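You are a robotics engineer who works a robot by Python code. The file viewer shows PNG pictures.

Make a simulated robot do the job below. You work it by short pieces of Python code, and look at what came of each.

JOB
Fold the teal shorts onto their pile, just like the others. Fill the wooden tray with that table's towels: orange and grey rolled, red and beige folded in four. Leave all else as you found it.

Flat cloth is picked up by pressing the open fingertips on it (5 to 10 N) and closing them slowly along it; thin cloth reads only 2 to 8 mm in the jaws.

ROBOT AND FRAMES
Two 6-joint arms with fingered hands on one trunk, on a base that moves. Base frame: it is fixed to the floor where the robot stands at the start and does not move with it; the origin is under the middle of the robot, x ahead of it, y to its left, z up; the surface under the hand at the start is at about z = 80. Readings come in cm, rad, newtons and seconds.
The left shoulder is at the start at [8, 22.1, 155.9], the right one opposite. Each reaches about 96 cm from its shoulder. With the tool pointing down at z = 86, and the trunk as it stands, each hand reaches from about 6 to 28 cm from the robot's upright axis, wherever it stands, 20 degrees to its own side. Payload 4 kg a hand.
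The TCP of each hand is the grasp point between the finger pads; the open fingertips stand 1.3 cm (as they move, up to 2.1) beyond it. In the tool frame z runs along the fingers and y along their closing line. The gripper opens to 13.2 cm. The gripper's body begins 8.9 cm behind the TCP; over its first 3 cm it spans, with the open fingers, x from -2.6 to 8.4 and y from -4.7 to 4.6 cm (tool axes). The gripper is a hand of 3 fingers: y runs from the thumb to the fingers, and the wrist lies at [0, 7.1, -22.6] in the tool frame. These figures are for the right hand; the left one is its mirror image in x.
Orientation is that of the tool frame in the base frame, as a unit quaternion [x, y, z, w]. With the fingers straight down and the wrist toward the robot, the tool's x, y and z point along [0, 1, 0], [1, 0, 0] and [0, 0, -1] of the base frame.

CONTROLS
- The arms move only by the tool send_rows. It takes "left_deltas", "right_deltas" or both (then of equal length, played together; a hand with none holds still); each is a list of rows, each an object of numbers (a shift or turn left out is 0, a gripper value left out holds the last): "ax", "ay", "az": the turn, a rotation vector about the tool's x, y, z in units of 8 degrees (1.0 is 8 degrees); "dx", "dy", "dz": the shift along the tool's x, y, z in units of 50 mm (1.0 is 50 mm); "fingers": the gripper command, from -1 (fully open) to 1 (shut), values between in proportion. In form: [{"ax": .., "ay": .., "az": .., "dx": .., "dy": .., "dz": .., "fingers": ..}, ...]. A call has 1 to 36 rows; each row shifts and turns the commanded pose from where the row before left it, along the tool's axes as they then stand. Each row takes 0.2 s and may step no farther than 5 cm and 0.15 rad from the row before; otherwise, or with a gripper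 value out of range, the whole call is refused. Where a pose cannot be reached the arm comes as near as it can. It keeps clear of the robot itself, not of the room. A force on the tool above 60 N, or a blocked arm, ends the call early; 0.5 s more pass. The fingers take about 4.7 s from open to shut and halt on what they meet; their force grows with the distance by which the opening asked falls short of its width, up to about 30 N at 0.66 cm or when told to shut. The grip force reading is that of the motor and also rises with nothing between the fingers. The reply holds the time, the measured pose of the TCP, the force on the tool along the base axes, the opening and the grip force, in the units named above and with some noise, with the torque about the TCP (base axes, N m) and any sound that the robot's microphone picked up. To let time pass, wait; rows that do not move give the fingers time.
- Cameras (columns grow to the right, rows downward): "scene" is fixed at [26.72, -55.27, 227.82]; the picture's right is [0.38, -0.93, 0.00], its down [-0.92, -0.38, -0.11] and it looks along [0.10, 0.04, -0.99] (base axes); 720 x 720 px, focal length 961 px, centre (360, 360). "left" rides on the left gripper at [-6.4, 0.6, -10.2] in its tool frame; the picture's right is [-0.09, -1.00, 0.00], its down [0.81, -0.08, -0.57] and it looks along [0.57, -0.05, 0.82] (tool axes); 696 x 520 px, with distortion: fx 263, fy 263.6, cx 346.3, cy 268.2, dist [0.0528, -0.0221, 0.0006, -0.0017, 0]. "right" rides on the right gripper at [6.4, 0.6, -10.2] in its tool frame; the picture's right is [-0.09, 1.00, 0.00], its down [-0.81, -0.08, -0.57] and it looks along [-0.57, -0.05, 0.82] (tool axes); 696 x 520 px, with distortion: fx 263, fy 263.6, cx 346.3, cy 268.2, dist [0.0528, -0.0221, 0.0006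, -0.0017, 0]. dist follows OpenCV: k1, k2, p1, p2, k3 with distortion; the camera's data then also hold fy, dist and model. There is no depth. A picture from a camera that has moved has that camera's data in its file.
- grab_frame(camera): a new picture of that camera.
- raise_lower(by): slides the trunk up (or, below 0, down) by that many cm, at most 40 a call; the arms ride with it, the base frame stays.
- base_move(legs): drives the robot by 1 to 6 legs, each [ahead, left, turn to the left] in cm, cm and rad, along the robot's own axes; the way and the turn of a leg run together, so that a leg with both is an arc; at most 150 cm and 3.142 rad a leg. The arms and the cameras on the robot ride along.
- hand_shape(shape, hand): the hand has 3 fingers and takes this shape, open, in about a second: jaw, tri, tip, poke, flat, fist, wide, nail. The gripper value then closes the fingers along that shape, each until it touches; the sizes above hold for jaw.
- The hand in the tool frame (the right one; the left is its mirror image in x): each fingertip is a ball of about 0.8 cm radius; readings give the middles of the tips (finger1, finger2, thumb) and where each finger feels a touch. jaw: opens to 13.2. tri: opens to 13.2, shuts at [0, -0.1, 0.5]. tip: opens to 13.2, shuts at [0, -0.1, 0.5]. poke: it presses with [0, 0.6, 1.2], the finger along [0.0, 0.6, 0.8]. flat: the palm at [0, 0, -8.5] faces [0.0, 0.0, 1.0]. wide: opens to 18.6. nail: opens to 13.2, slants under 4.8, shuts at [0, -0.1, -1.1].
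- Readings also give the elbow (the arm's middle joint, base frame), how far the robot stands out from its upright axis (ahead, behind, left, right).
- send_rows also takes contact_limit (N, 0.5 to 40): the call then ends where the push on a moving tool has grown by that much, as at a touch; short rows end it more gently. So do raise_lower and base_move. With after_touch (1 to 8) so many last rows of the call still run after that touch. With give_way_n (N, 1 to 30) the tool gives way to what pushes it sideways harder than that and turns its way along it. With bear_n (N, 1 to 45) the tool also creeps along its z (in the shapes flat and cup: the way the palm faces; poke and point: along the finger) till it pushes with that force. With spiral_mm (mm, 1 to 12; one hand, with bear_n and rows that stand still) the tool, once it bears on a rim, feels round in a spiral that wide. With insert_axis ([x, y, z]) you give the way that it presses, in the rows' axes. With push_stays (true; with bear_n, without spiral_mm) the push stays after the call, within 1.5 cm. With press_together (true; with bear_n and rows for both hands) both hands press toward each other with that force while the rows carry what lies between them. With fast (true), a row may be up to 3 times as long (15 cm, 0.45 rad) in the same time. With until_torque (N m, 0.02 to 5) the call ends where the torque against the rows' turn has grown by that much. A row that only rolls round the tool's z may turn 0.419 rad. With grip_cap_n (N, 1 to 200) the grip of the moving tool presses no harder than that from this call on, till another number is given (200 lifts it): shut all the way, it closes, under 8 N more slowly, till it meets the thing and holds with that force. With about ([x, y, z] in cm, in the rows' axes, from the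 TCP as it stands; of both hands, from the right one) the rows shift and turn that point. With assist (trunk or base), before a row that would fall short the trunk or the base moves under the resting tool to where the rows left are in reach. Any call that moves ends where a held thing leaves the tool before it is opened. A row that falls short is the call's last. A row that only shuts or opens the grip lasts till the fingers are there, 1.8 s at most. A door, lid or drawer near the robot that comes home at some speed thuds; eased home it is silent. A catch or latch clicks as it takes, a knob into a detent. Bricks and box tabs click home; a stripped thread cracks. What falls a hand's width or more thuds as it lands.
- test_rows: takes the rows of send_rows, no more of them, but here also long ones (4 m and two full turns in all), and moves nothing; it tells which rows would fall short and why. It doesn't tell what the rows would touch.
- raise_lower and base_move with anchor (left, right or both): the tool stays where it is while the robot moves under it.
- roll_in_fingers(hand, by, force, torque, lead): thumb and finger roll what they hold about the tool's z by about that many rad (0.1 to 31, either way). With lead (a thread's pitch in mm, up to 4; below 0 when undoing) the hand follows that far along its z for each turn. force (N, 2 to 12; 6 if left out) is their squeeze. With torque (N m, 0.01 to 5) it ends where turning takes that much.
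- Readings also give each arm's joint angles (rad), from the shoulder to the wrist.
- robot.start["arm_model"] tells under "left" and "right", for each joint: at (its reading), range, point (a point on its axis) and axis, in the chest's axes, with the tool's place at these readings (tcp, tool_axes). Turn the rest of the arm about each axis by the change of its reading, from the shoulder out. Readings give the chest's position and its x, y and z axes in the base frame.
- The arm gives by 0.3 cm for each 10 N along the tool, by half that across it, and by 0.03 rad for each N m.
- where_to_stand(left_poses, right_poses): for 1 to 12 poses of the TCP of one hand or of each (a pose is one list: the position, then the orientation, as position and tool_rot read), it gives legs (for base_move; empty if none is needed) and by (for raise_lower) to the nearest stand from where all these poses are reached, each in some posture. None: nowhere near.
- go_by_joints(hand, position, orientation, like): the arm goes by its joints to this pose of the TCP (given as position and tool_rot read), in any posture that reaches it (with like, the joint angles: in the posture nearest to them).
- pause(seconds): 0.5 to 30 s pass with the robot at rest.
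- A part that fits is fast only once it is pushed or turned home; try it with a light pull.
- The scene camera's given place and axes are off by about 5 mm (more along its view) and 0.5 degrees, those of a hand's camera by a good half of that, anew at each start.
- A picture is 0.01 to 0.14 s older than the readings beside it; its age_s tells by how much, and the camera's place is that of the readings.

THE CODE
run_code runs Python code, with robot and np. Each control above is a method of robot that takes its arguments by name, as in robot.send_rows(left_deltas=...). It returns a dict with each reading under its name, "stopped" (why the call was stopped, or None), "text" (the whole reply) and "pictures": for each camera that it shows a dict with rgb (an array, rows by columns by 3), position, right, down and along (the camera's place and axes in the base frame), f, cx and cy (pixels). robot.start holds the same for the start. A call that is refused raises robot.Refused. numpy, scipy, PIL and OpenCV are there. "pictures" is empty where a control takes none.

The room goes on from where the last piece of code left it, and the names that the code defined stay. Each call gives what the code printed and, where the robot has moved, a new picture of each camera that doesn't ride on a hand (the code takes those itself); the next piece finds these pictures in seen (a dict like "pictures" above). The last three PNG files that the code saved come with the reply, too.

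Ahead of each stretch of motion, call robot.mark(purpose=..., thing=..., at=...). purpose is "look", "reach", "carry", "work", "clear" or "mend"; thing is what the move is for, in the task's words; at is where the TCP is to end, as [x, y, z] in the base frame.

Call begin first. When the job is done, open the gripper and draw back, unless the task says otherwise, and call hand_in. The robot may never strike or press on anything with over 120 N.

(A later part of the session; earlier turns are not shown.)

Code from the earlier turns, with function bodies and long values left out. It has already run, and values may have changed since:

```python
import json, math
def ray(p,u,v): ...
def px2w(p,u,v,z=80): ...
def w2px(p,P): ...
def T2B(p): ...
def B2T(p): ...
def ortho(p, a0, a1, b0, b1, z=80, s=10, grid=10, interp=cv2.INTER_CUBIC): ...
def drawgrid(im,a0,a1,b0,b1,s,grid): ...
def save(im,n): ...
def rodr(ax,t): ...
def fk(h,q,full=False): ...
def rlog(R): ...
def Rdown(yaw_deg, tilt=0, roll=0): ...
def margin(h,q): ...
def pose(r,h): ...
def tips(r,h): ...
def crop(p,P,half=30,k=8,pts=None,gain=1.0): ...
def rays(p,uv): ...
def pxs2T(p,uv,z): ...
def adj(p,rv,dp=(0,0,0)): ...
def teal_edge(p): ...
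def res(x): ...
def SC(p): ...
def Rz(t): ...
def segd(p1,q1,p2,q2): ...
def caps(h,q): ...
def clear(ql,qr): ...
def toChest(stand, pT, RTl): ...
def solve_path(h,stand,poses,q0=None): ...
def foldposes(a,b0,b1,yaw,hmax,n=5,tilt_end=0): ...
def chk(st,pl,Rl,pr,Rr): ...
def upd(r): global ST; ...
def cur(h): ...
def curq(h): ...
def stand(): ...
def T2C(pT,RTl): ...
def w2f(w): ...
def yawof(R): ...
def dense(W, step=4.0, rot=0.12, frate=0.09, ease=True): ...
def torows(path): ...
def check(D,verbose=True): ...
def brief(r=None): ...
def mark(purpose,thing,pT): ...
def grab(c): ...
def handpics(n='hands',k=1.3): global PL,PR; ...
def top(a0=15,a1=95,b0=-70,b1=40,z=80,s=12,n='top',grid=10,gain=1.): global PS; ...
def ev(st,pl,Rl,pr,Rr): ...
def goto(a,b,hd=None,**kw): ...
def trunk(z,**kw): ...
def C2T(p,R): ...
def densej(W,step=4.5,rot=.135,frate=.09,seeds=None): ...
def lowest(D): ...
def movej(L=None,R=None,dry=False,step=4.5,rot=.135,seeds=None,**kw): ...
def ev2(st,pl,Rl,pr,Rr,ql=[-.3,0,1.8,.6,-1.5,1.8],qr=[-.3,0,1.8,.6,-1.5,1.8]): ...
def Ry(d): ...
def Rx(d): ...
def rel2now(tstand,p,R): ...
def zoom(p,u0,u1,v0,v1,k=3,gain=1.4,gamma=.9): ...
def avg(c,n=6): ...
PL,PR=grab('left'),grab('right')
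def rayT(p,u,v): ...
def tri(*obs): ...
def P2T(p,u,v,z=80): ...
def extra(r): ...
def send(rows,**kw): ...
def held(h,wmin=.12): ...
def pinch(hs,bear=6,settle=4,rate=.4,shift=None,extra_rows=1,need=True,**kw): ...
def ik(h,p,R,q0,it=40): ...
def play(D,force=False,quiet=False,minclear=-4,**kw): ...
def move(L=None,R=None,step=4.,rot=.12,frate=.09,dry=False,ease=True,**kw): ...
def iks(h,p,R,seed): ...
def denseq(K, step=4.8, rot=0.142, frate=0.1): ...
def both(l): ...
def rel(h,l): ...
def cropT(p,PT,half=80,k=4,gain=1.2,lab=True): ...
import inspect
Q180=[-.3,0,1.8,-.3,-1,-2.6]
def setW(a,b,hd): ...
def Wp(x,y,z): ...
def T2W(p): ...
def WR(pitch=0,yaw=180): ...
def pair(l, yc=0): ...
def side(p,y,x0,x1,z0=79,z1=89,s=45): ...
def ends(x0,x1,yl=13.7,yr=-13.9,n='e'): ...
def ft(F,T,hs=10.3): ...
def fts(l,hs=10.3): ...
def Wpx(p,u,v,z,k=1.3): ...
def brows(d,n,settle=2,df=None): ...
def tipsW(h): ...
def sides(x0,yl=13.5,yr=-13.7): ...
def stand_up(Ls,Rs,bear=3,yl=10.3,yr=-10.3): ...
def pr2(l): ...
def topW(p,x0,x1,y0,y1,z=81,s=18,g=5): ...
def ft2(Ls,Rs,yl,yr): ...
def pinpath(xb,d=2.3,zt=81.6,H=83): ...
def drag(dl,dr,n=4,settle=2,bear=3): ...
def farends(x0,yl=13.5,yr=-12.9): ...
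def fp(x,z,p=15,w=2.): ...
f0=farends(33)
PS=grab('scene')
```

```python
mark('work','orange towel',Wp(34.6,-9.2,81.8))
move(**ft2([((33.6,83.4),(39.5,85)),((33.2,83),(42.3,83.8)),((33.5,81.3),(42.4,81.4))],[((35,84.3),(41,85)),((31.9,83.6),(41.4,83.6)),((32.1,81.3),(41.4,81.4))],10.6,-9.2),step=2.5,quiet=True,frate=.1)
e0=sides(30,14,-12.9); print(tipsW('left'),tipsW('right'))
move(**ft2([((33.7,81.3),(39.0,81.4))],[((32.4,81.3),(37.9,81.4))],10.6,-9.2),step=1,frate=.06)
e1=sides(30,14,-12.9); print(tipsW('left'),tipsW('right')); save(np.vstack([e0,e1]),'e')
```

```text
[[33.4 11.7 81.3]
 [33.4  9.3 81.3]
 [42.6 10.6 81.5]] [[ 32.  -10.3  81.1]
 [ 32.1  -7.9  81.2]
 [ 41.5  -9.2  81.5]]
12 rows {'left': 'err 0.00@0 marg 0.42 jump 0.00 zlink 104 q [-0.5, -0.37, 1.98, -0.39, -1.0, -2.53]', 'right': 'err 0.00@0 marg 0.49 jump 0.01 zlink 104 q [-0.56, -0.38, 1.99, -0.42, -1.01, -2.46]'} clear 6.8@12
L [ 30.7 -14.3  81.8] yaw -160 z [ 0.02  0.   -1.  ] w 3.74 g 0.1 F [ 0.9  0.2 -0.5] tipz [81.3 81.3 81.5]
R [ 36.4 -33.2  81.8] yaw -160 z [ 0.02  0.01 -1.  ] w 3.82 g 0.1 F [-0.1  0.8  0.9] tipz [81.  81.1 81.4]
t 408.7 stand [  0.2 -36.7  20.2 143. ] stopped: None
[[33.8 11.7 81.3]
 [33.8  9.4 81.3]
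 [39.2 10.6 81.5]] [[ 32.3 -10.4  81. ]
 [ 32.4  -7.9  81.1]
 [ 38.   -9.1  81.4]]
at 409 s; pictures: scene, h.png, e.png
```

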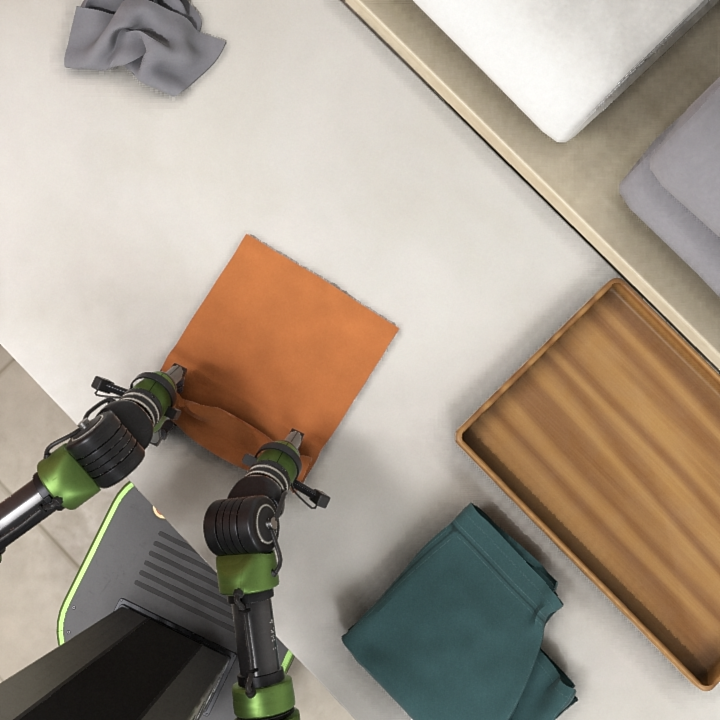

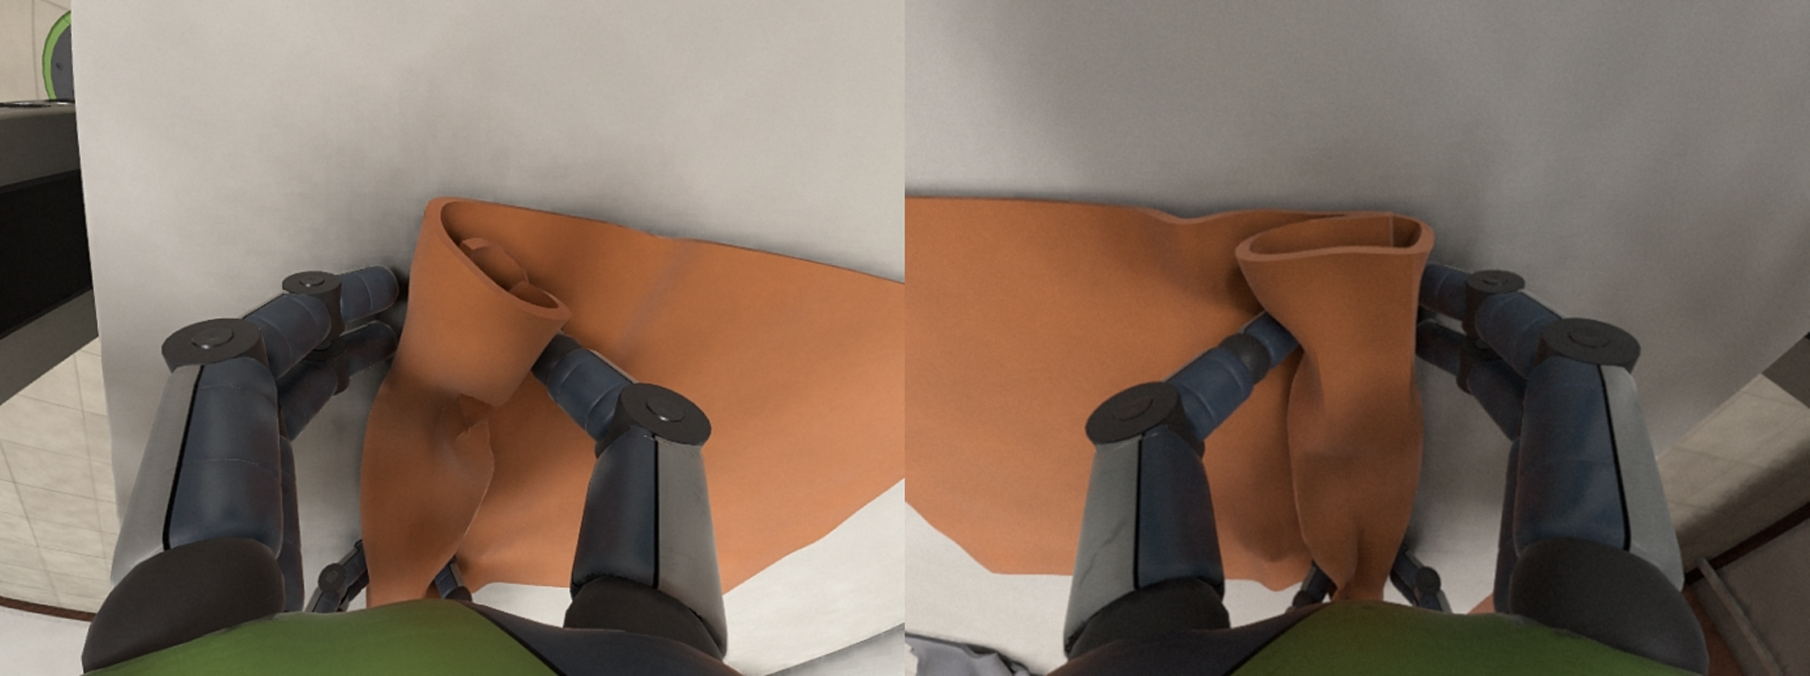

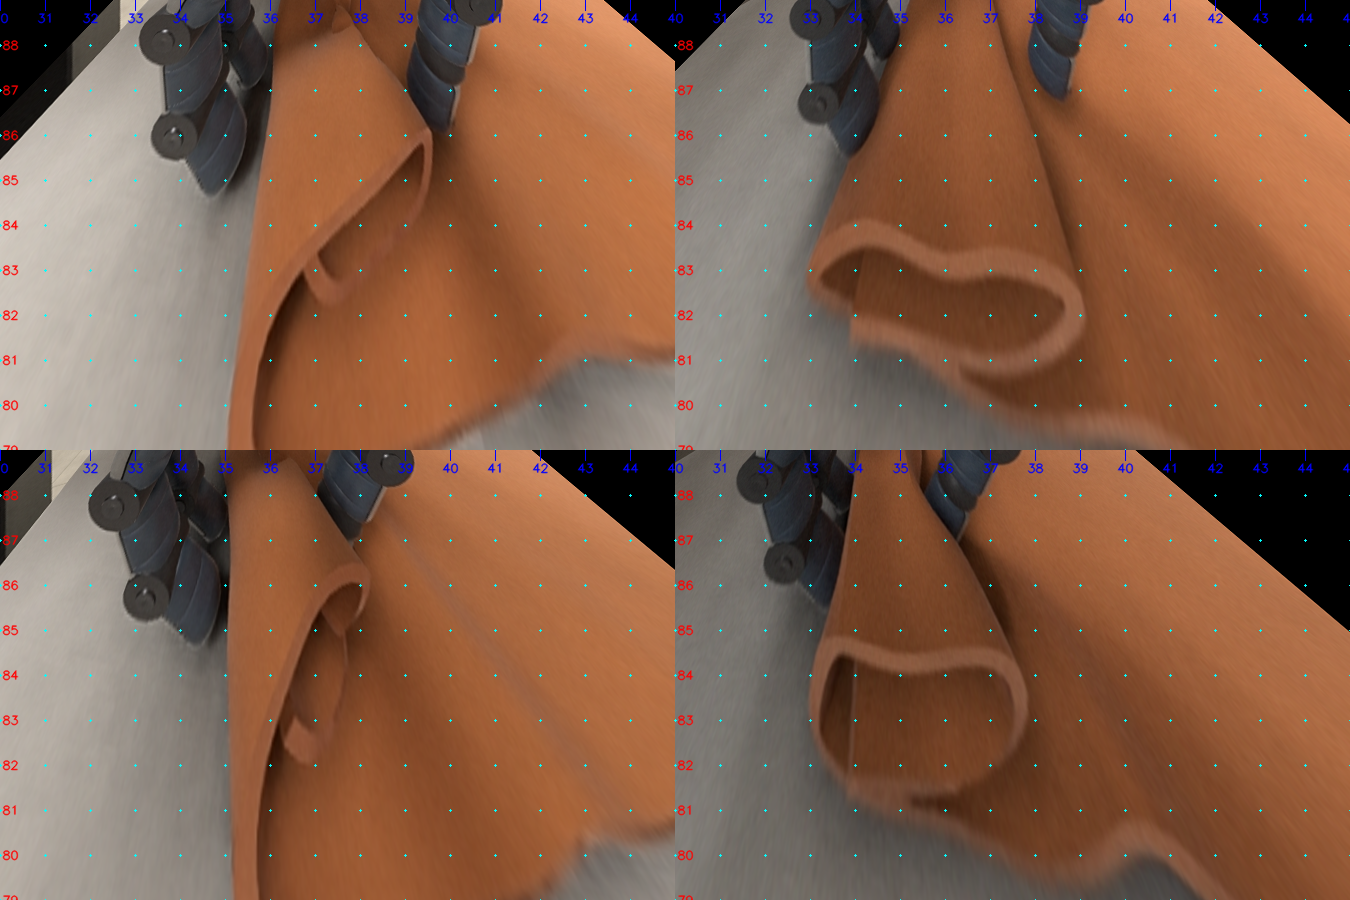

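```python
def scoop(xn,W,H,ths,zt=81.4):
    out=[]; c0=xn-H/2; a=W-H
    for th in ths:
        t=math.radians(th); cx=c0+.8*H/2*t; cz=80.2+H/2
        u=-a+np.interp(th,[0,30,60,90],[-1.5,-.9,-.3,0]); v=np.interp(th,[0,30,60,90],[81-cz,-.9,-H/2-.05,-H/2-.25])
        F=(cx+u*math.cos(t)+v*math.sin(t),cz-u*math.sin(t)+v*math.cos(t))
        T=(max(cx+H/2+np.interp(th,[0,60,90],[.75,.75,1.4]),F[0]+np.interp(th,[60,90,125,160],[3,4.2,4.8,5.6])),zt+np.interp(th,[90,160],[0,.4]))
        out.append((F,T))
    return out
mark('work','orange towel',Wp(48,-9.2,83.5))
move(**ft2(scoop(41.1,6.6,2.5,[10,30,60]),scoop(39.9,6.8,2.5,[10,30,60]),10.6,-9.2),step=2,quiet=True)
e0=sides(32,14,-12.9); handpics('h0')
move(**ft2(scoop(41.1,6.6,2.5,[90,125,160]),scoop(39.9,6.8,2.5,[90,125,160]),10.2,-9.6),step=2,quiet=True)
e1=sides(36,13.6,-13.3); save(np.vstack([e0,e1]),'e')
```

```text
at 414 s; pictures: scene, h0.png, h.png, e.png
```

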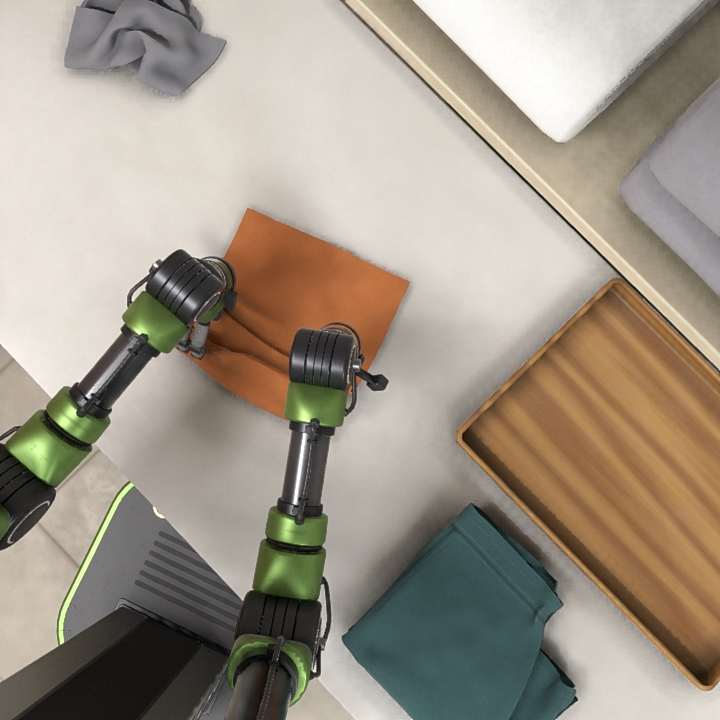

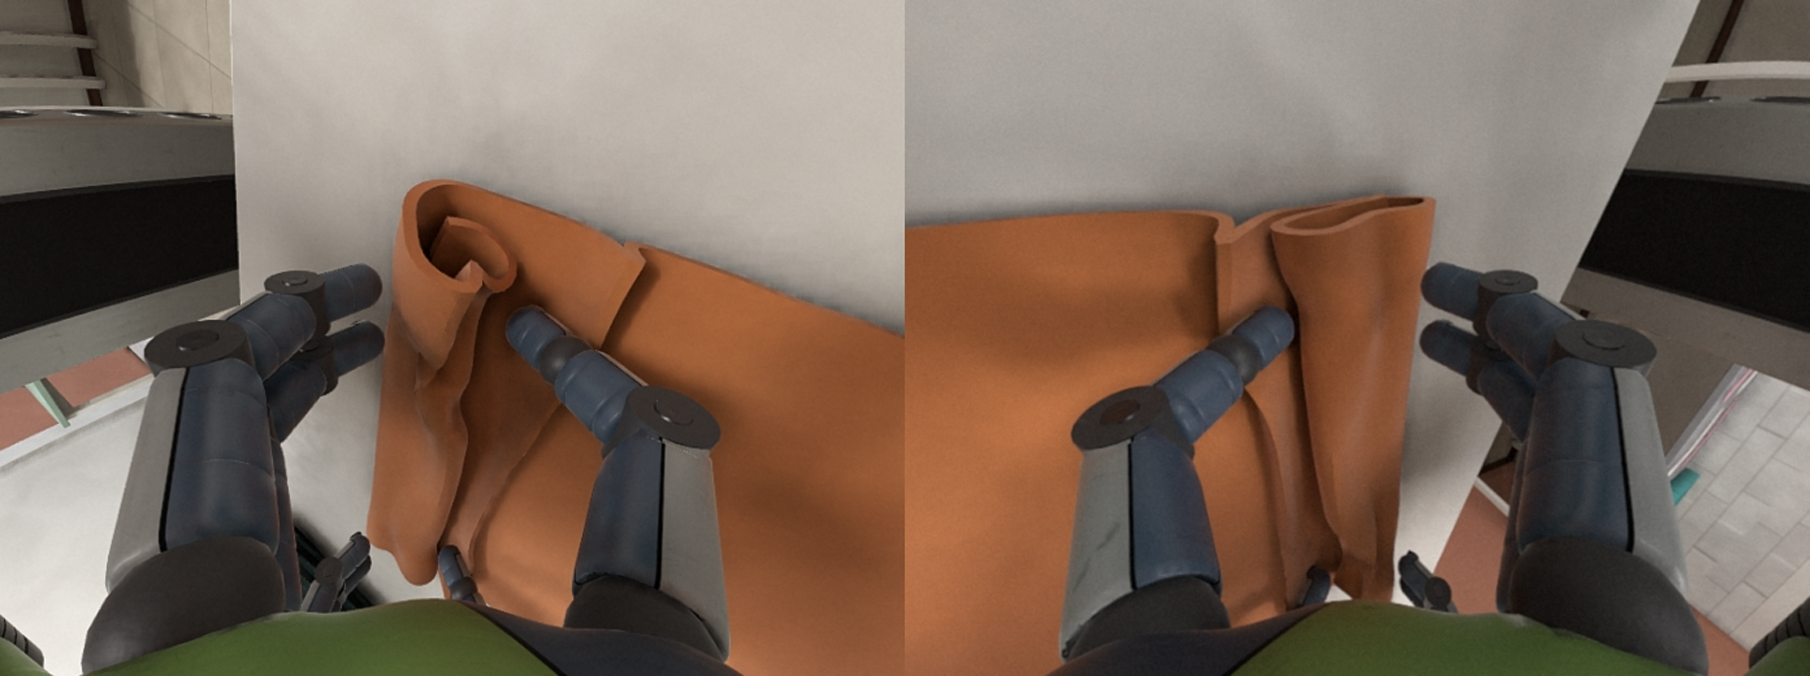

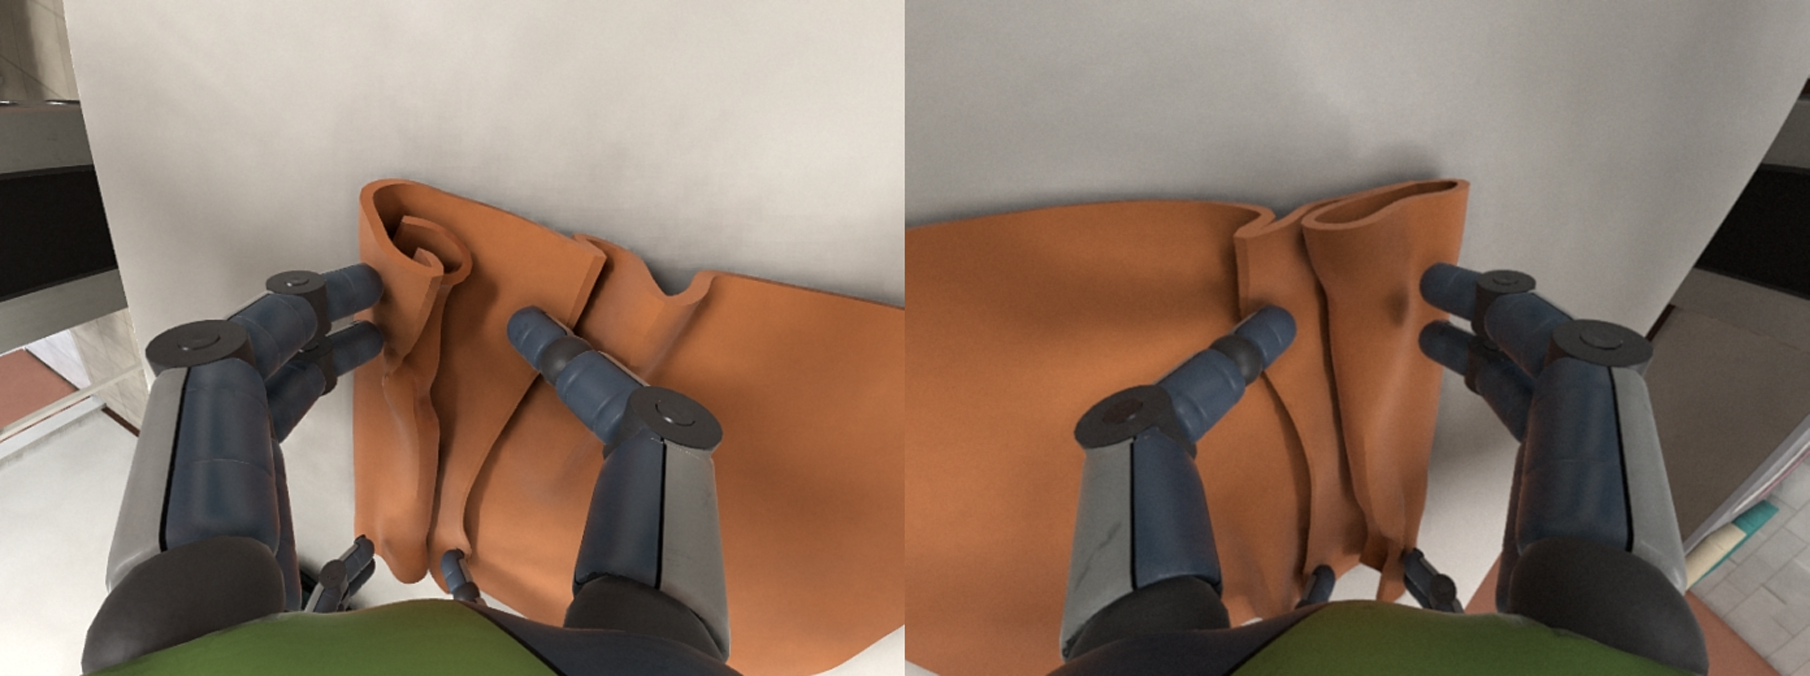

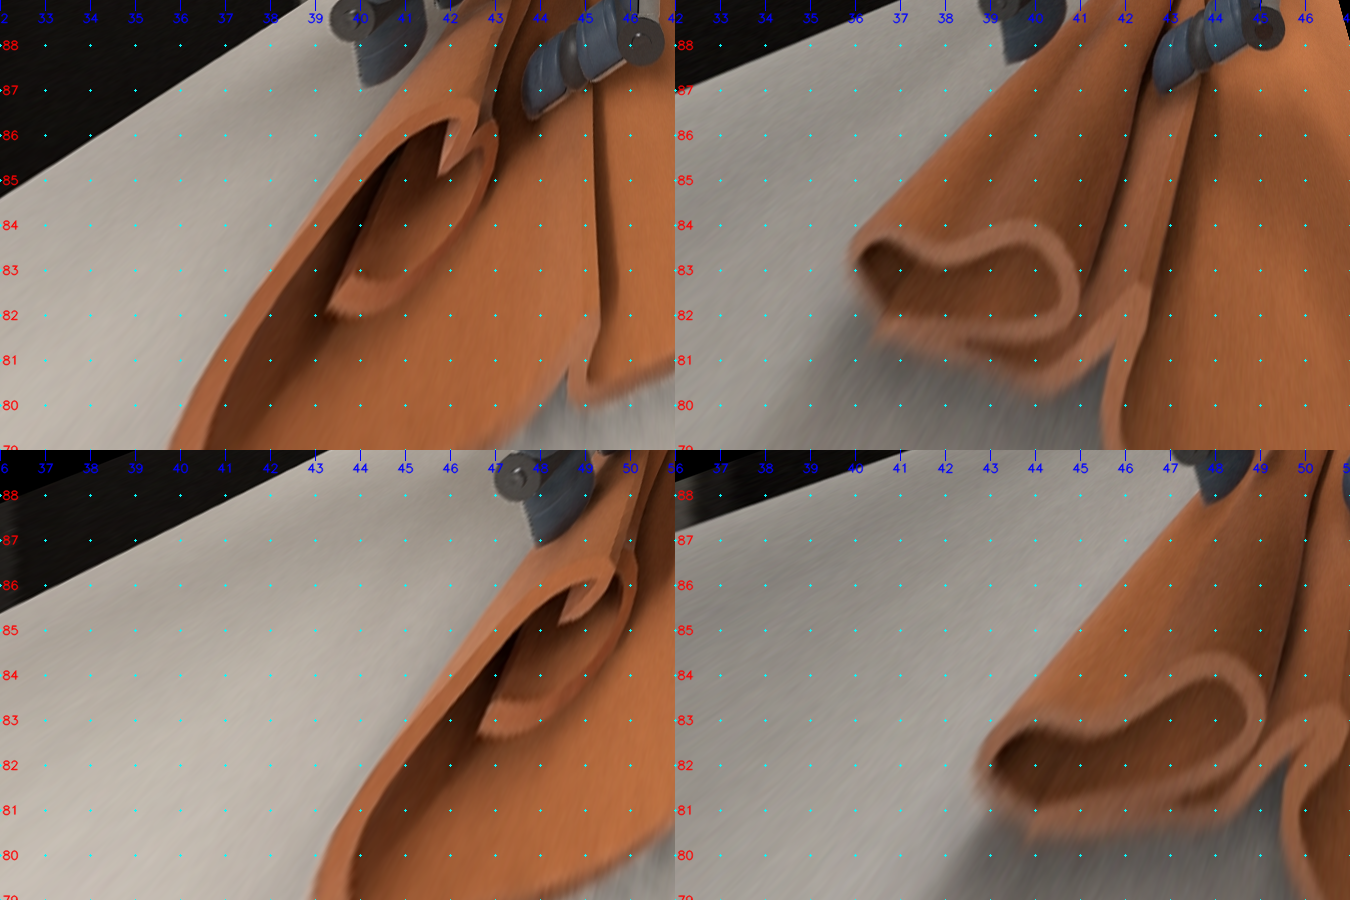

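```python
PS=grab('scene'); save(topW(PS,36,76,-19,19,80.4,22),'t')
for cz in (132,137,142,147):
  for xe in (36,40,44,48,52):
    out=[]
    for dx,z,p in ((-1,81,60),(0,82,20),(4,86,-20),(10,84,-60),(12,84,-35),(42,128,65)):
        r=ev2((0,0,0,cz),[xe+dx,9,z],Ry(-p)@Rdown(180),[xe+dx,-9,z],Ry(-p)@Rdown(180),Q180,Q180)
        out.append(f'{p}:'+('-' if len(r)==2 else f'{r[0]:.0f}/{min(r[1],r[2]):.2f}/{r[3][2]:.1f}'))
    print(cz,xe,' '.join(out))
```

```text
132 36 60:5/0.54/1.9 20:5/0.27/2.3 -20:5/0.18/2.1 -60:- -35:5/0.12/1.6 65:5/0.08/1.9
132 40 60:5/0.58/1.9 20:5/0.32/2.2 -20:5/0.15/2.0 -60:5/0.06/1.0 -35:5/0.10/1.5 65:5/0.11/1.7
132 44 60:5/0.64/1.9 20:5/0.39/2.2 -20:5/0.13/1.9 -60:5/0.07/0.7 -35:5/0.09/1.3 65:5/0.15/1.6
132 48 60:5/0.72/1.8 20:5/0.43/2.1 -20:5/0.11/1.7 -60:- -35:5/0.07/1.1 65:5/0.21/1.4
132 52 60:5/0.77/1.8 20:5/0.36/2.0 -20:5/0.09/1.6 -60:- -35:5/0.06/0.8 65:5/0.32/1.2
137 36 60:5/0.58/1.7 20:5/0.41/2.1 -20:5/0.20/2.0 -60:5/0.11/1.0 -35:5/0.12/1.5 65:5/0.15/1.9
137 40 60:5/0.64/1.7 20:5/0.46/2.1 -20:5/0.17/1.9 -60:5/0.08/0.8 -35:5/0.10/1.3 65:5/0.18/1.7
137 44 60:5/0.69/1.7 20:5/0.53/2.0 -20:5/0.14/1.8 -60:- -35:5/0.09/1.1 65:5/0.23/1.6
137 48 60:5/0.71/1.6 20:5/0.53/2.0 -20:5/0.12/1.6 -60:- -35:5/0.08/0.9 65:5/0.31/1.4
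137 52 60:5/0.63/1.6 20:5/0.45/1.9 -20:5/0.11/1.5 -60:- -35:5/0.07/0.5 65:5/0.46/1.2
142 36 60:5/0.58/1.5 20:5/0.57/2.0 -20:5/0.22/1.9 -60:5/0.09/0.8 -35:5/0.13/1.4 65:5/0.25/1.8
142 40 60:5/0.71/1.5 20:5/0.62/1.9 -20:5/0.19/1.8 -60:- -35:5/0.11/1.2 65:5/0.29/1.7
142 44 60:5/0.72/1.5 20:5/0.68/1.9 -20:5/0.16/1.7 -60:- -35:5/0.09/1.0 65:5/0.36/1.5
142 48 60:5/0.61/1.4 20:5/0.65/1.8 -20:5/0.14/1.5 -60:- -35:5/0.08/0.7 65:5/0.48/1.3
142 52 60:5/0.52/1.4 20:5/0.57/1.7 -20:5/0.12/1.4 -60:- -35:- 65:5/0.72/1.1
147 36 60:5/0.54/1.3 20:5/0.68/1.8 -20:5/0.24/1.8 -60:5/0.07/0.4 -35:5/0.13/1.2 65:5/0.40/1.8
147 40 60:5/0.72/1.2 20:5/0.75/1.8 -20:5/0.20/1.6 -60:- -35:5/0.11/1.0 65:5/0.46/1.6
147 44 60:5/0.65/1.2 20:5/0.84/1.7 -20:5/0.17/1.5 -60:- -35:5/0.10/0.7 65:5/0.56/1.5
147 48 60:5/0.53/1.2 20:5/0.82/1.6 -20:5/0.15/1.4 -60:- -35:- 65:5/0.76/1.3
147 52 60:5/0.43/1.1 20:5/0.73/1.6 -20:5/0.13/1.2 -60:- -35:- 65:5/1.01/1.1
at 414 s; pictures: t.png
```

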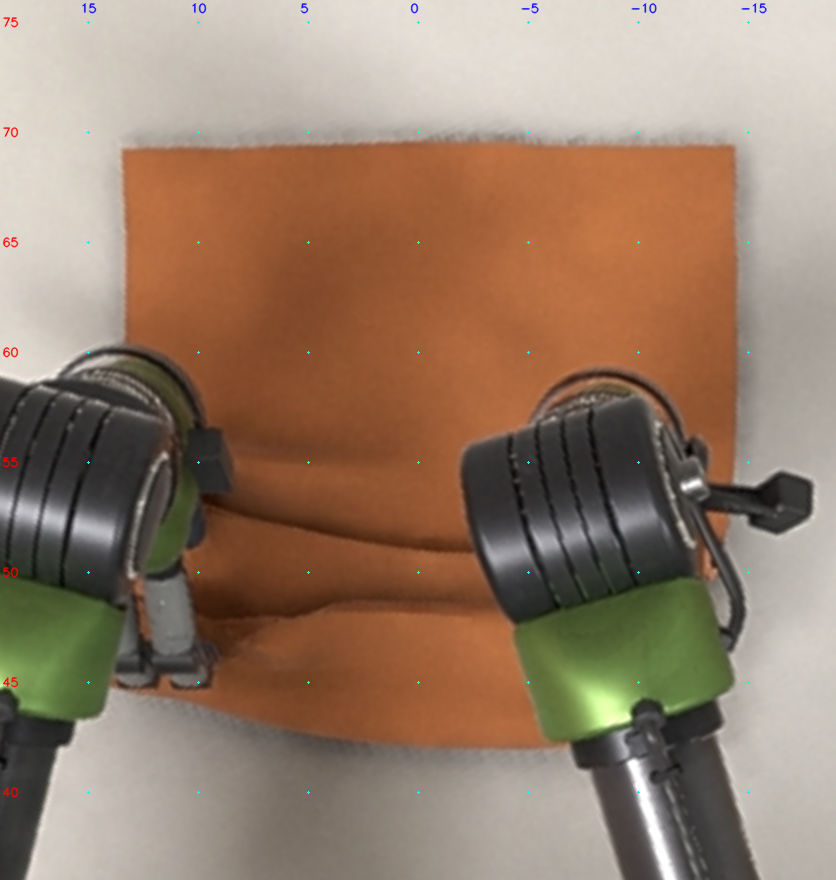

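```python
mark('mend','orange towel',Wp(65.9,-11.1,84.5))
move(**pair([(50,87.5,-20,10.1,4.),(59,89.5,-6,10.5,3.8),(65.9,89,0,10.6)],yc=-.5),quiet=True)
trunk(138.5)
handpics('h'); save(np.hstack([topW(p,56,74,-18,18,80.3,22,2) for p in (PL,PR)]),'t')
```

```text
L [58.6 -4.6 84.5] yaw -160 z [-0.  0. -1.] w 3.74 g 0.0 F [0.6 0.4 0.1] tipz [84.  84.  84.1]
R [ 65.9 -24.3  84.5] yaw -160 z [-0.  0. -1.] w 3.67 g 0.0 F [-0.3  0.7  1.8] tipz [83.9 83.9 84.2]
t 417.2 stand [  0.2 -36.7  20.2 138.5] stopped: None
at 417 s; pictures: scene, h.png, t.png
```

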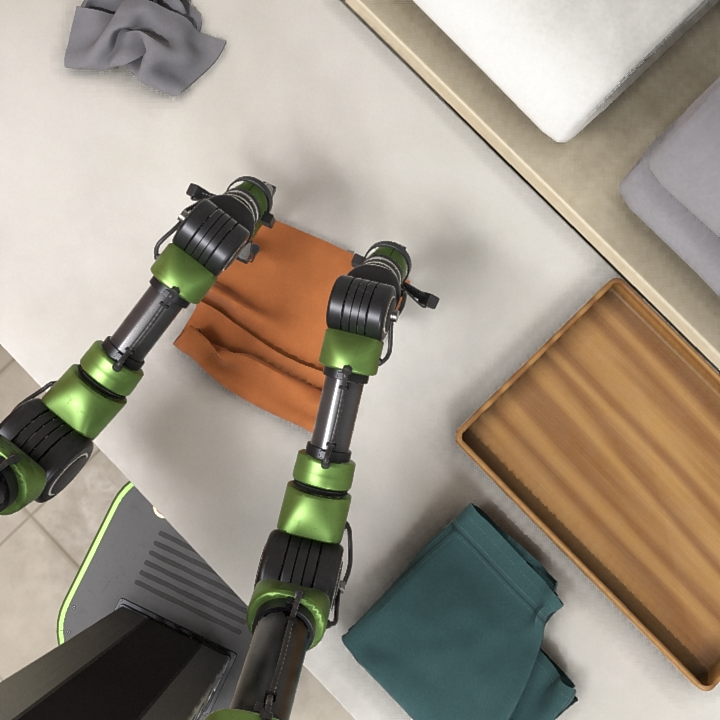

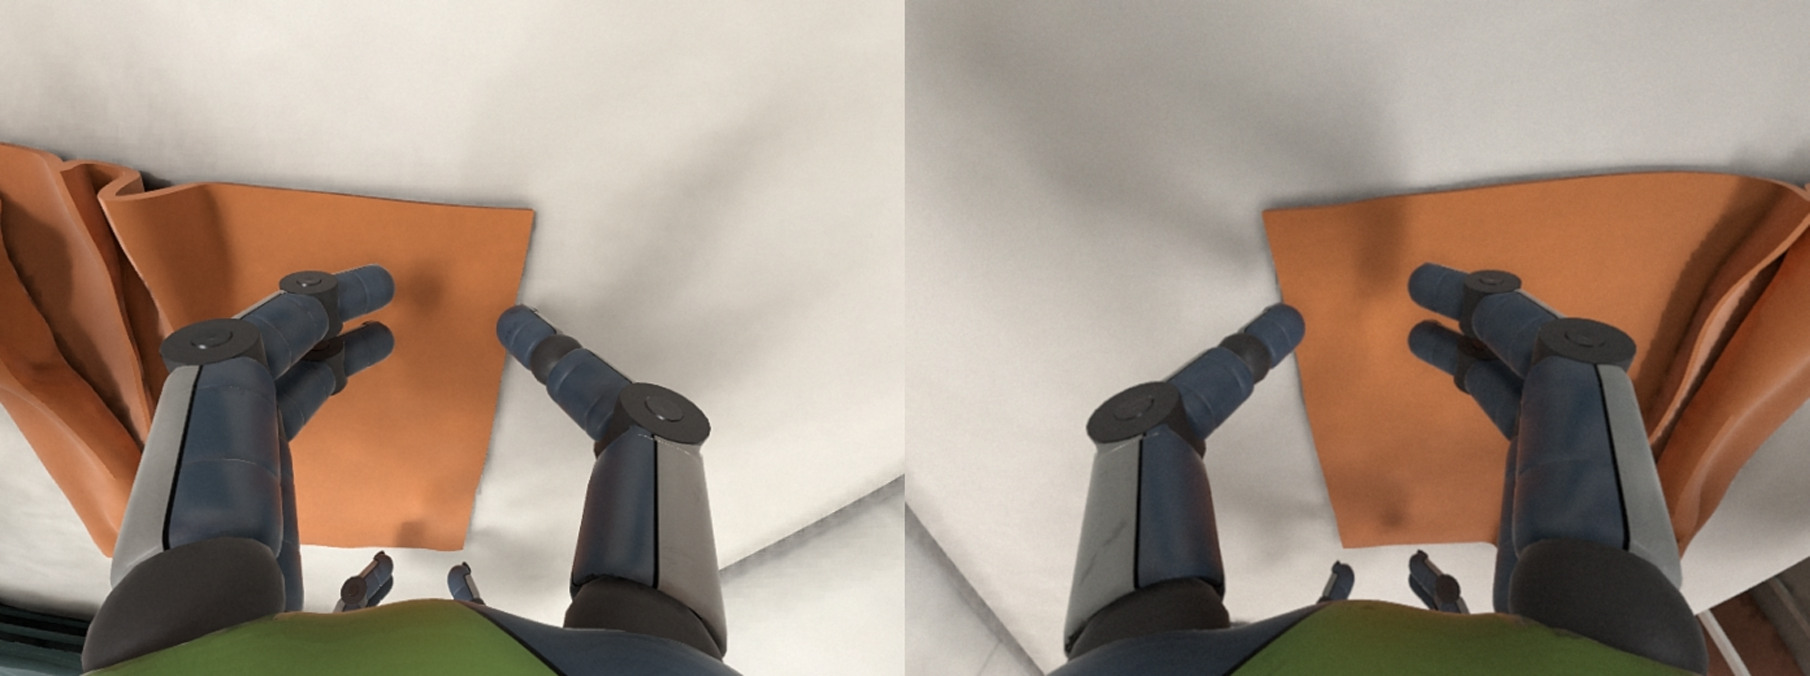

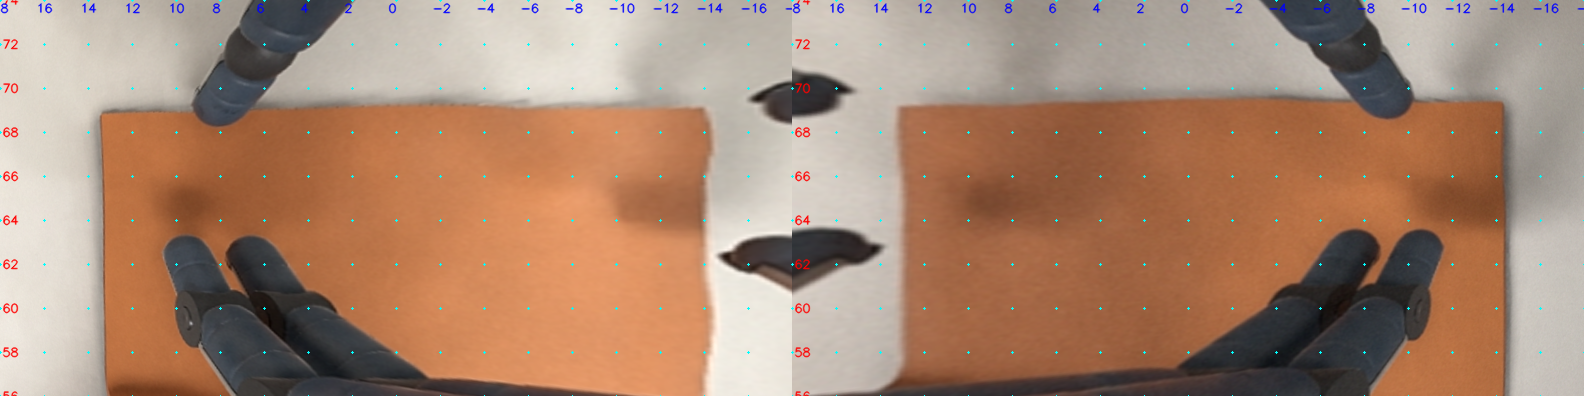

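```python
mark('mend','orange towel',Wp(66.1,-11,81.7))
move(L=[(Wp(65.7,10.0,82.0),WR(-2))],R=[(Wp(66.1,-11.0,82.0),WR(-2))],step=1.5,quiet=True)
pinch(['left','right'],bear=7,settle=3,grip_cap_n=15)
handpics('h')
```

```text
L [58.4 -4.7 81.4] yaw -160 z [-0.03 -0.01 -1.  ] w 1.09 g 14.8 F [ 0.2 -0.2  6.1] tipz [81.1 81.2 81.3]
R [ 66.  -24.3  81.4] yaw -160 z [-0.03 -0.01 -1.  ] w 1.13 g 15.1 F [-0.2  0.1  7.1] tipz [81.1 81.2 81.2]
t 424.7 stand [  0.2 -36.7  20.2 138.5] stopped: None
at 425 s; pictures: scene, h.png
```

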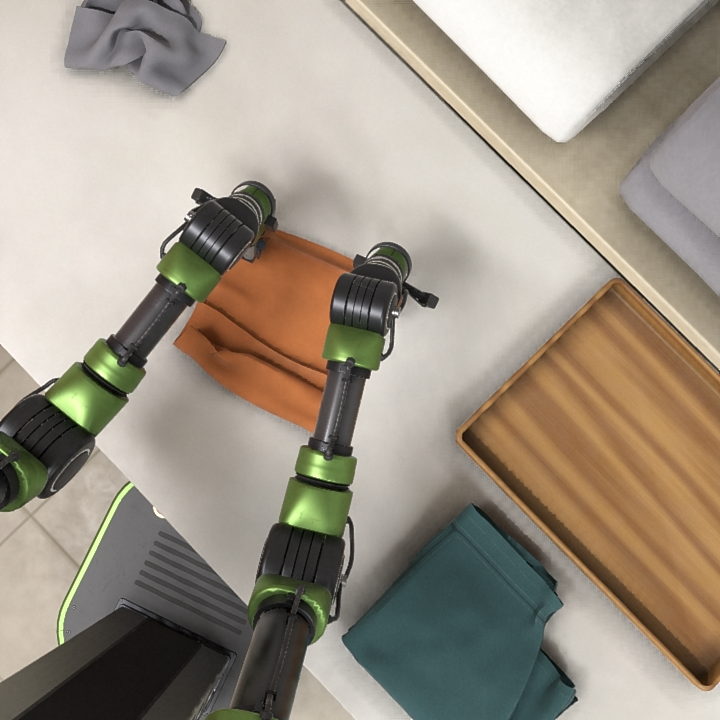

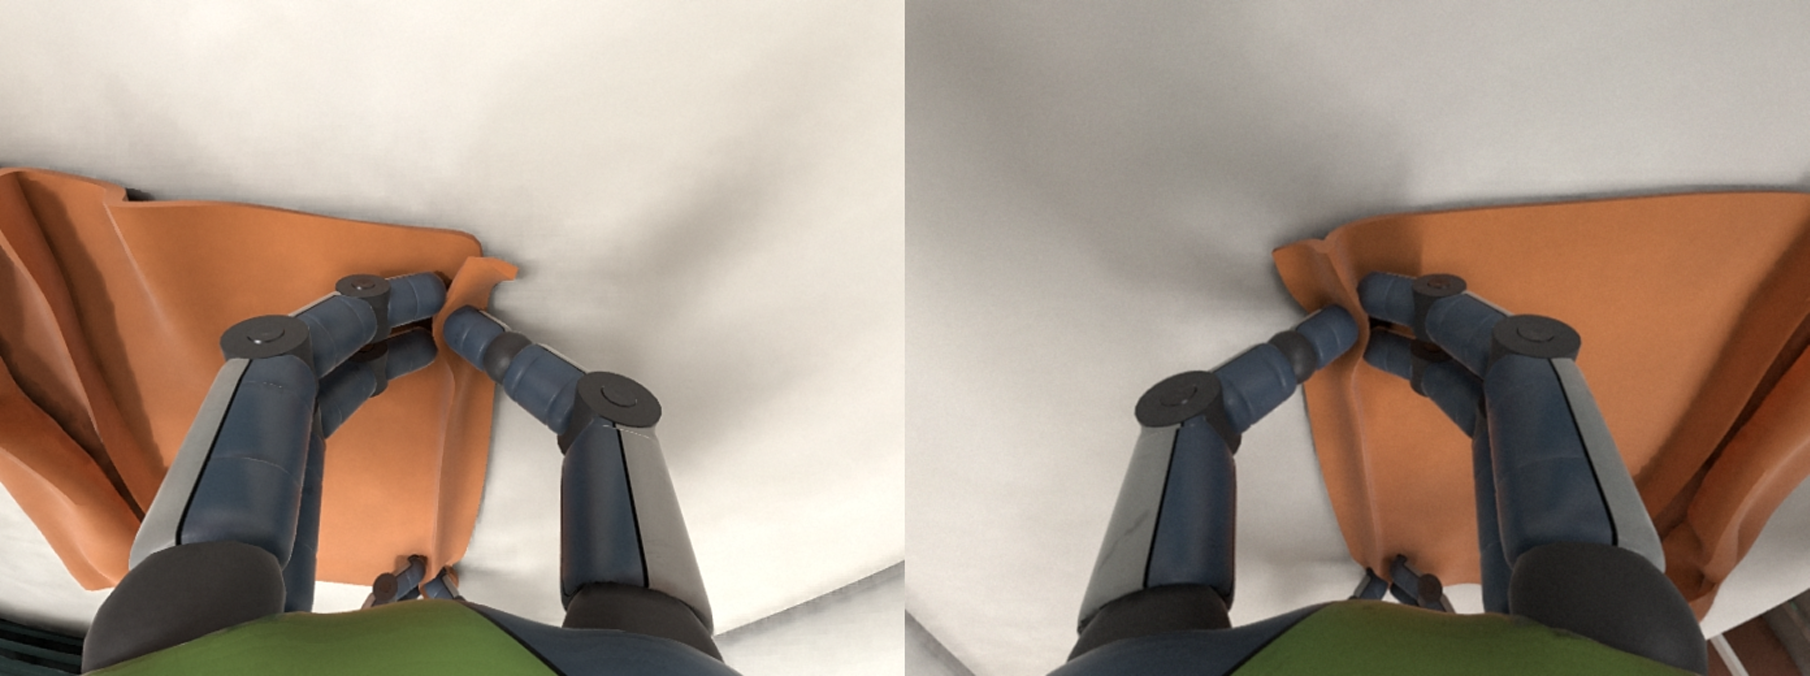

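```python
mark('mend','orange towel',Wp(76,-10.5,129))
move(**pair([(62,90,8,10.5),(61,104,30,10.5),(69,121,55,10.52),(76,129,64,10.52)],yc=-.3))
handpics('h')
```

```text
16 rows {'left': 'err 0.01@0 marg 0.11 jump 0.17 zlink 102 q [-0.26, 0.53, 1.93, -0.41, -0.69, -2.88]', 'right': 'err 0.00@0 marg 0.09 jump 0.18 zlink 102 q [-0.24, 0.53, 1.94, -0.37, -0.69, -2.9]'} clear 8.0@1
L [ 67.9  -0.8 128.7] yaw -159 z [ 0.84  0.31 -0.44] w 0.78 g 14.9 F [-1.5 -0.6 -3.6] tipz [127.9 127.8 129.3]
R [ 75.3 -20.6 128.7] yaw -160 z [ 0.84  0.31 -0.44] w 0.97 g 15.2 F [-2.4  1.1  3.5] tipz [127.9 127.9 129.4]
t 428.9 stand [  0.2 -36.7  20.2 138.5] stopped: None
at 429 s; pictures: scene, h.png
```

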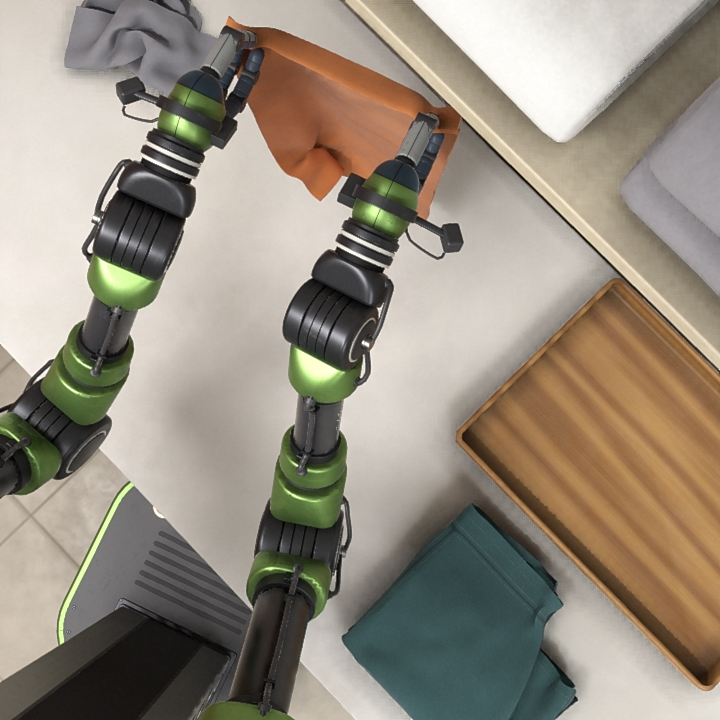

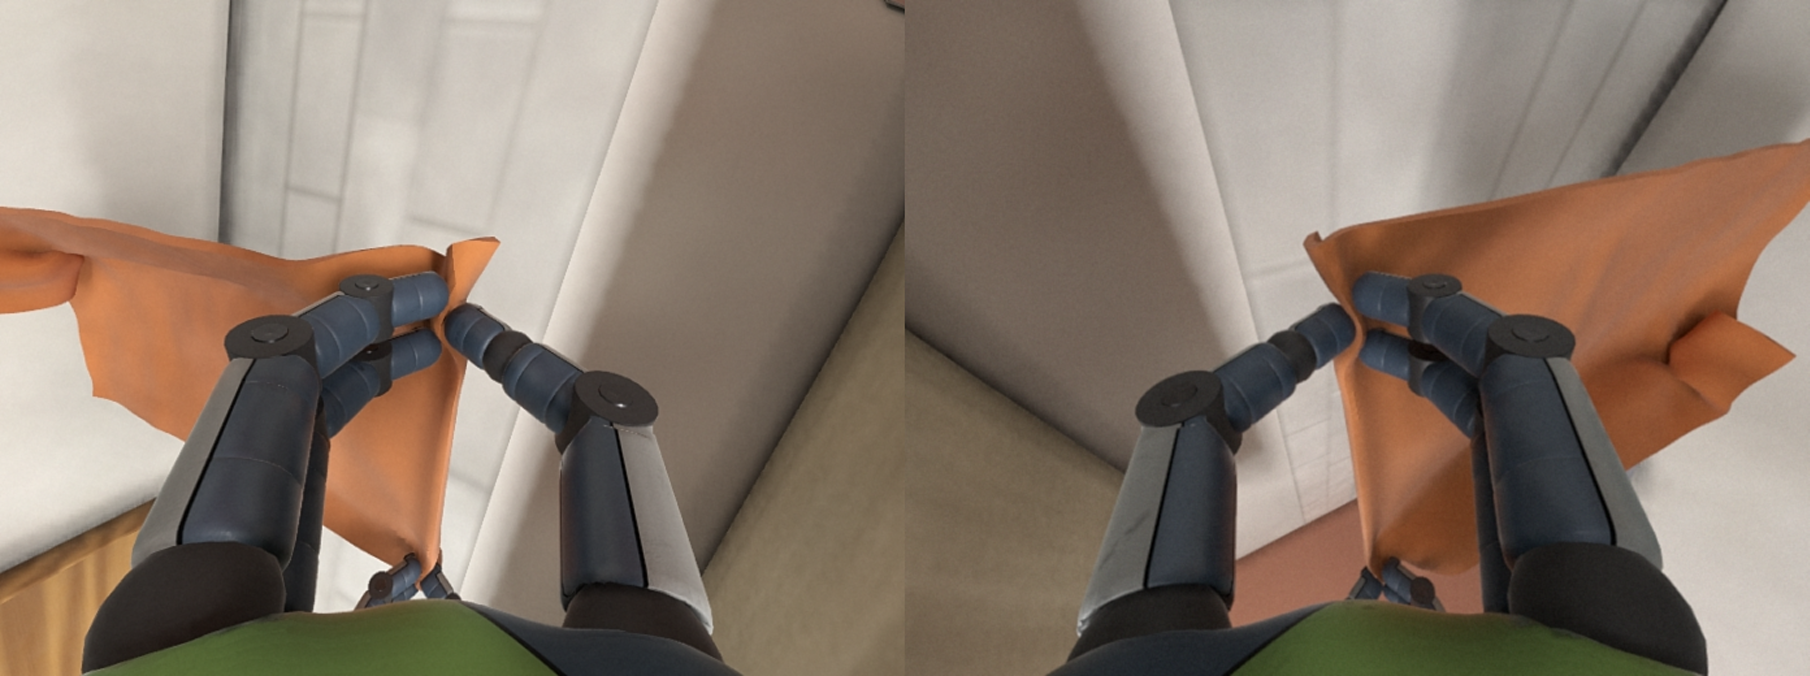

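```python
PS=grab('scene'); PL,PR=grab('left'),grab('right')
save(np.hstack([zoom(PS,260,380,100,220,6),zoom(PR,560,696,200,336,720/136)[:720],zoom(PL,0,136,130,266,720/136)[:720]]),'z')
```

```text
at 432 s; pictures: none, as the robot has not moved
```

View z.png

```text
The path z.png is not an absolute path, it should start with `/`. Maybe you meant /z.png?
```

```python
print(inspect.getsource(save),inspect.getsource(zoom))
a=zoom(PS,260,380,100,220,5); b=zoom(PR,576,696,210,330,5); c=zoom(PL,0,120,140,260,5); print(a.shape,b.shape,c.shape)
save(np.hstack([a,b,c]),'z2')
```

```text
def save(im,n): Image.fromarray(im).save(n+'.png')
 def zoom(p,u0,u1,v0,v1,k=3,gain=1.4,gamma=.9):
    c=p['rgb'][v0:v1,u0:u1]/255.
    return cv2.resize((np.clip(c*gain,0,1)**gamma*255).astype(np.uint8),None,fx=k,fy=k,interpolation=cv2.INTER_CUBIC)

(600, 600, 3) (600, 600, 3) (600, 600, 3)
at 432 s; pictures: z2.png
```

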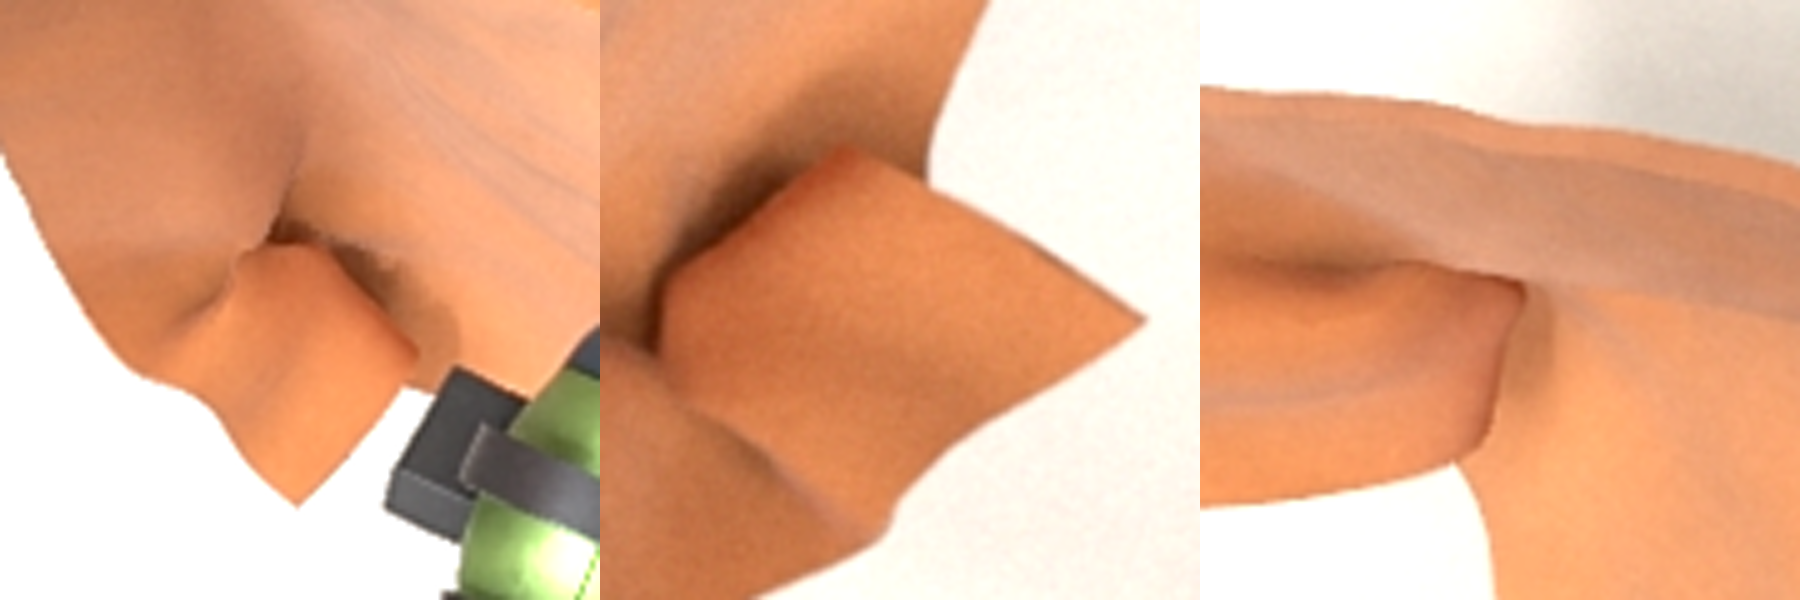

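```python
mark('carry','orange towel',[62,-25.5,129])
goto(-17.5,-15,0)
s=stand(); setW(s[0],s[1],0.); print(T2W(cur('left')[0]),T2W(cur('right')[0]))
move(**pair([(82,128.5,64,10.52)]),step=2,quiet=True)
mark('work','orange towel',Wp(39.5,-10.5,85))
move(**pair([(79,124,58,10.52),(71,116,50,10.52),(59,104,42,10.52),(47,92,32,10.52),(39.5,85,22,10.52)]),step=3.2)
handpics('h'); PS=grab('scene'); save(topW(PS,32,86,-20,20,80.4,16),'t')
```

```text
L [ 58.4  -4.9 128.7] yaw -180 z [ 0.9  -0.01 -0.44] w 0.74 g 15.1 F [-1.4 -0.2 -3.2] tipz [127.9 127.7 129.3]
R [ 58.4 -26.  128.7] yaw -180 z [ 0.9  -0.   -0.44] w 0.97 g 14.8 F [-1.6  2.   3.6] tipz [127.9 127.9 129.5]
t 434.7 stand [-1.750e+01 -1.480e+01 -1.000e-01  1.385e+02] stopped: None
[ 75.89855582   9.97366656 128.7       ] [ 75.93846492 -11.12463686 128.7       ]
22 rows {'left': 'err 0.01@1 marg 0.12 jump 0.07 zlink 101 q [-0.6, -0.49, 2.16, -0.75, -0.83, -2.27]', 'right': 'err 0.01@1 marg 0.13 jump 0.07 zlink 101 q [-0.61, -0.48, 2.16, -0.75, -0.83, -2.26]'} clear 8.0@22
L [22.  -4.3 85.1] yaw -180 z [ 0.38  0.01 -0.93] w 0.74 g 14.8 F [ 0.6 -0.8 -1.3] tipz [84.4 84.3 85.1]
R [ 22.1 -25.4  84.9] yaw -180 z [ 0.38  0.   -0.93] w 0.74 g 14.6 F [-0.6  2.2  2.2] tipz [84.4 84.4 85.1]
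t 442.1 stand [-1.750e+01 -1.480e+01 -1.000e-01  1.385e+02] stopped: None
at 442 s; pictures: scene, h.png, t.png
```

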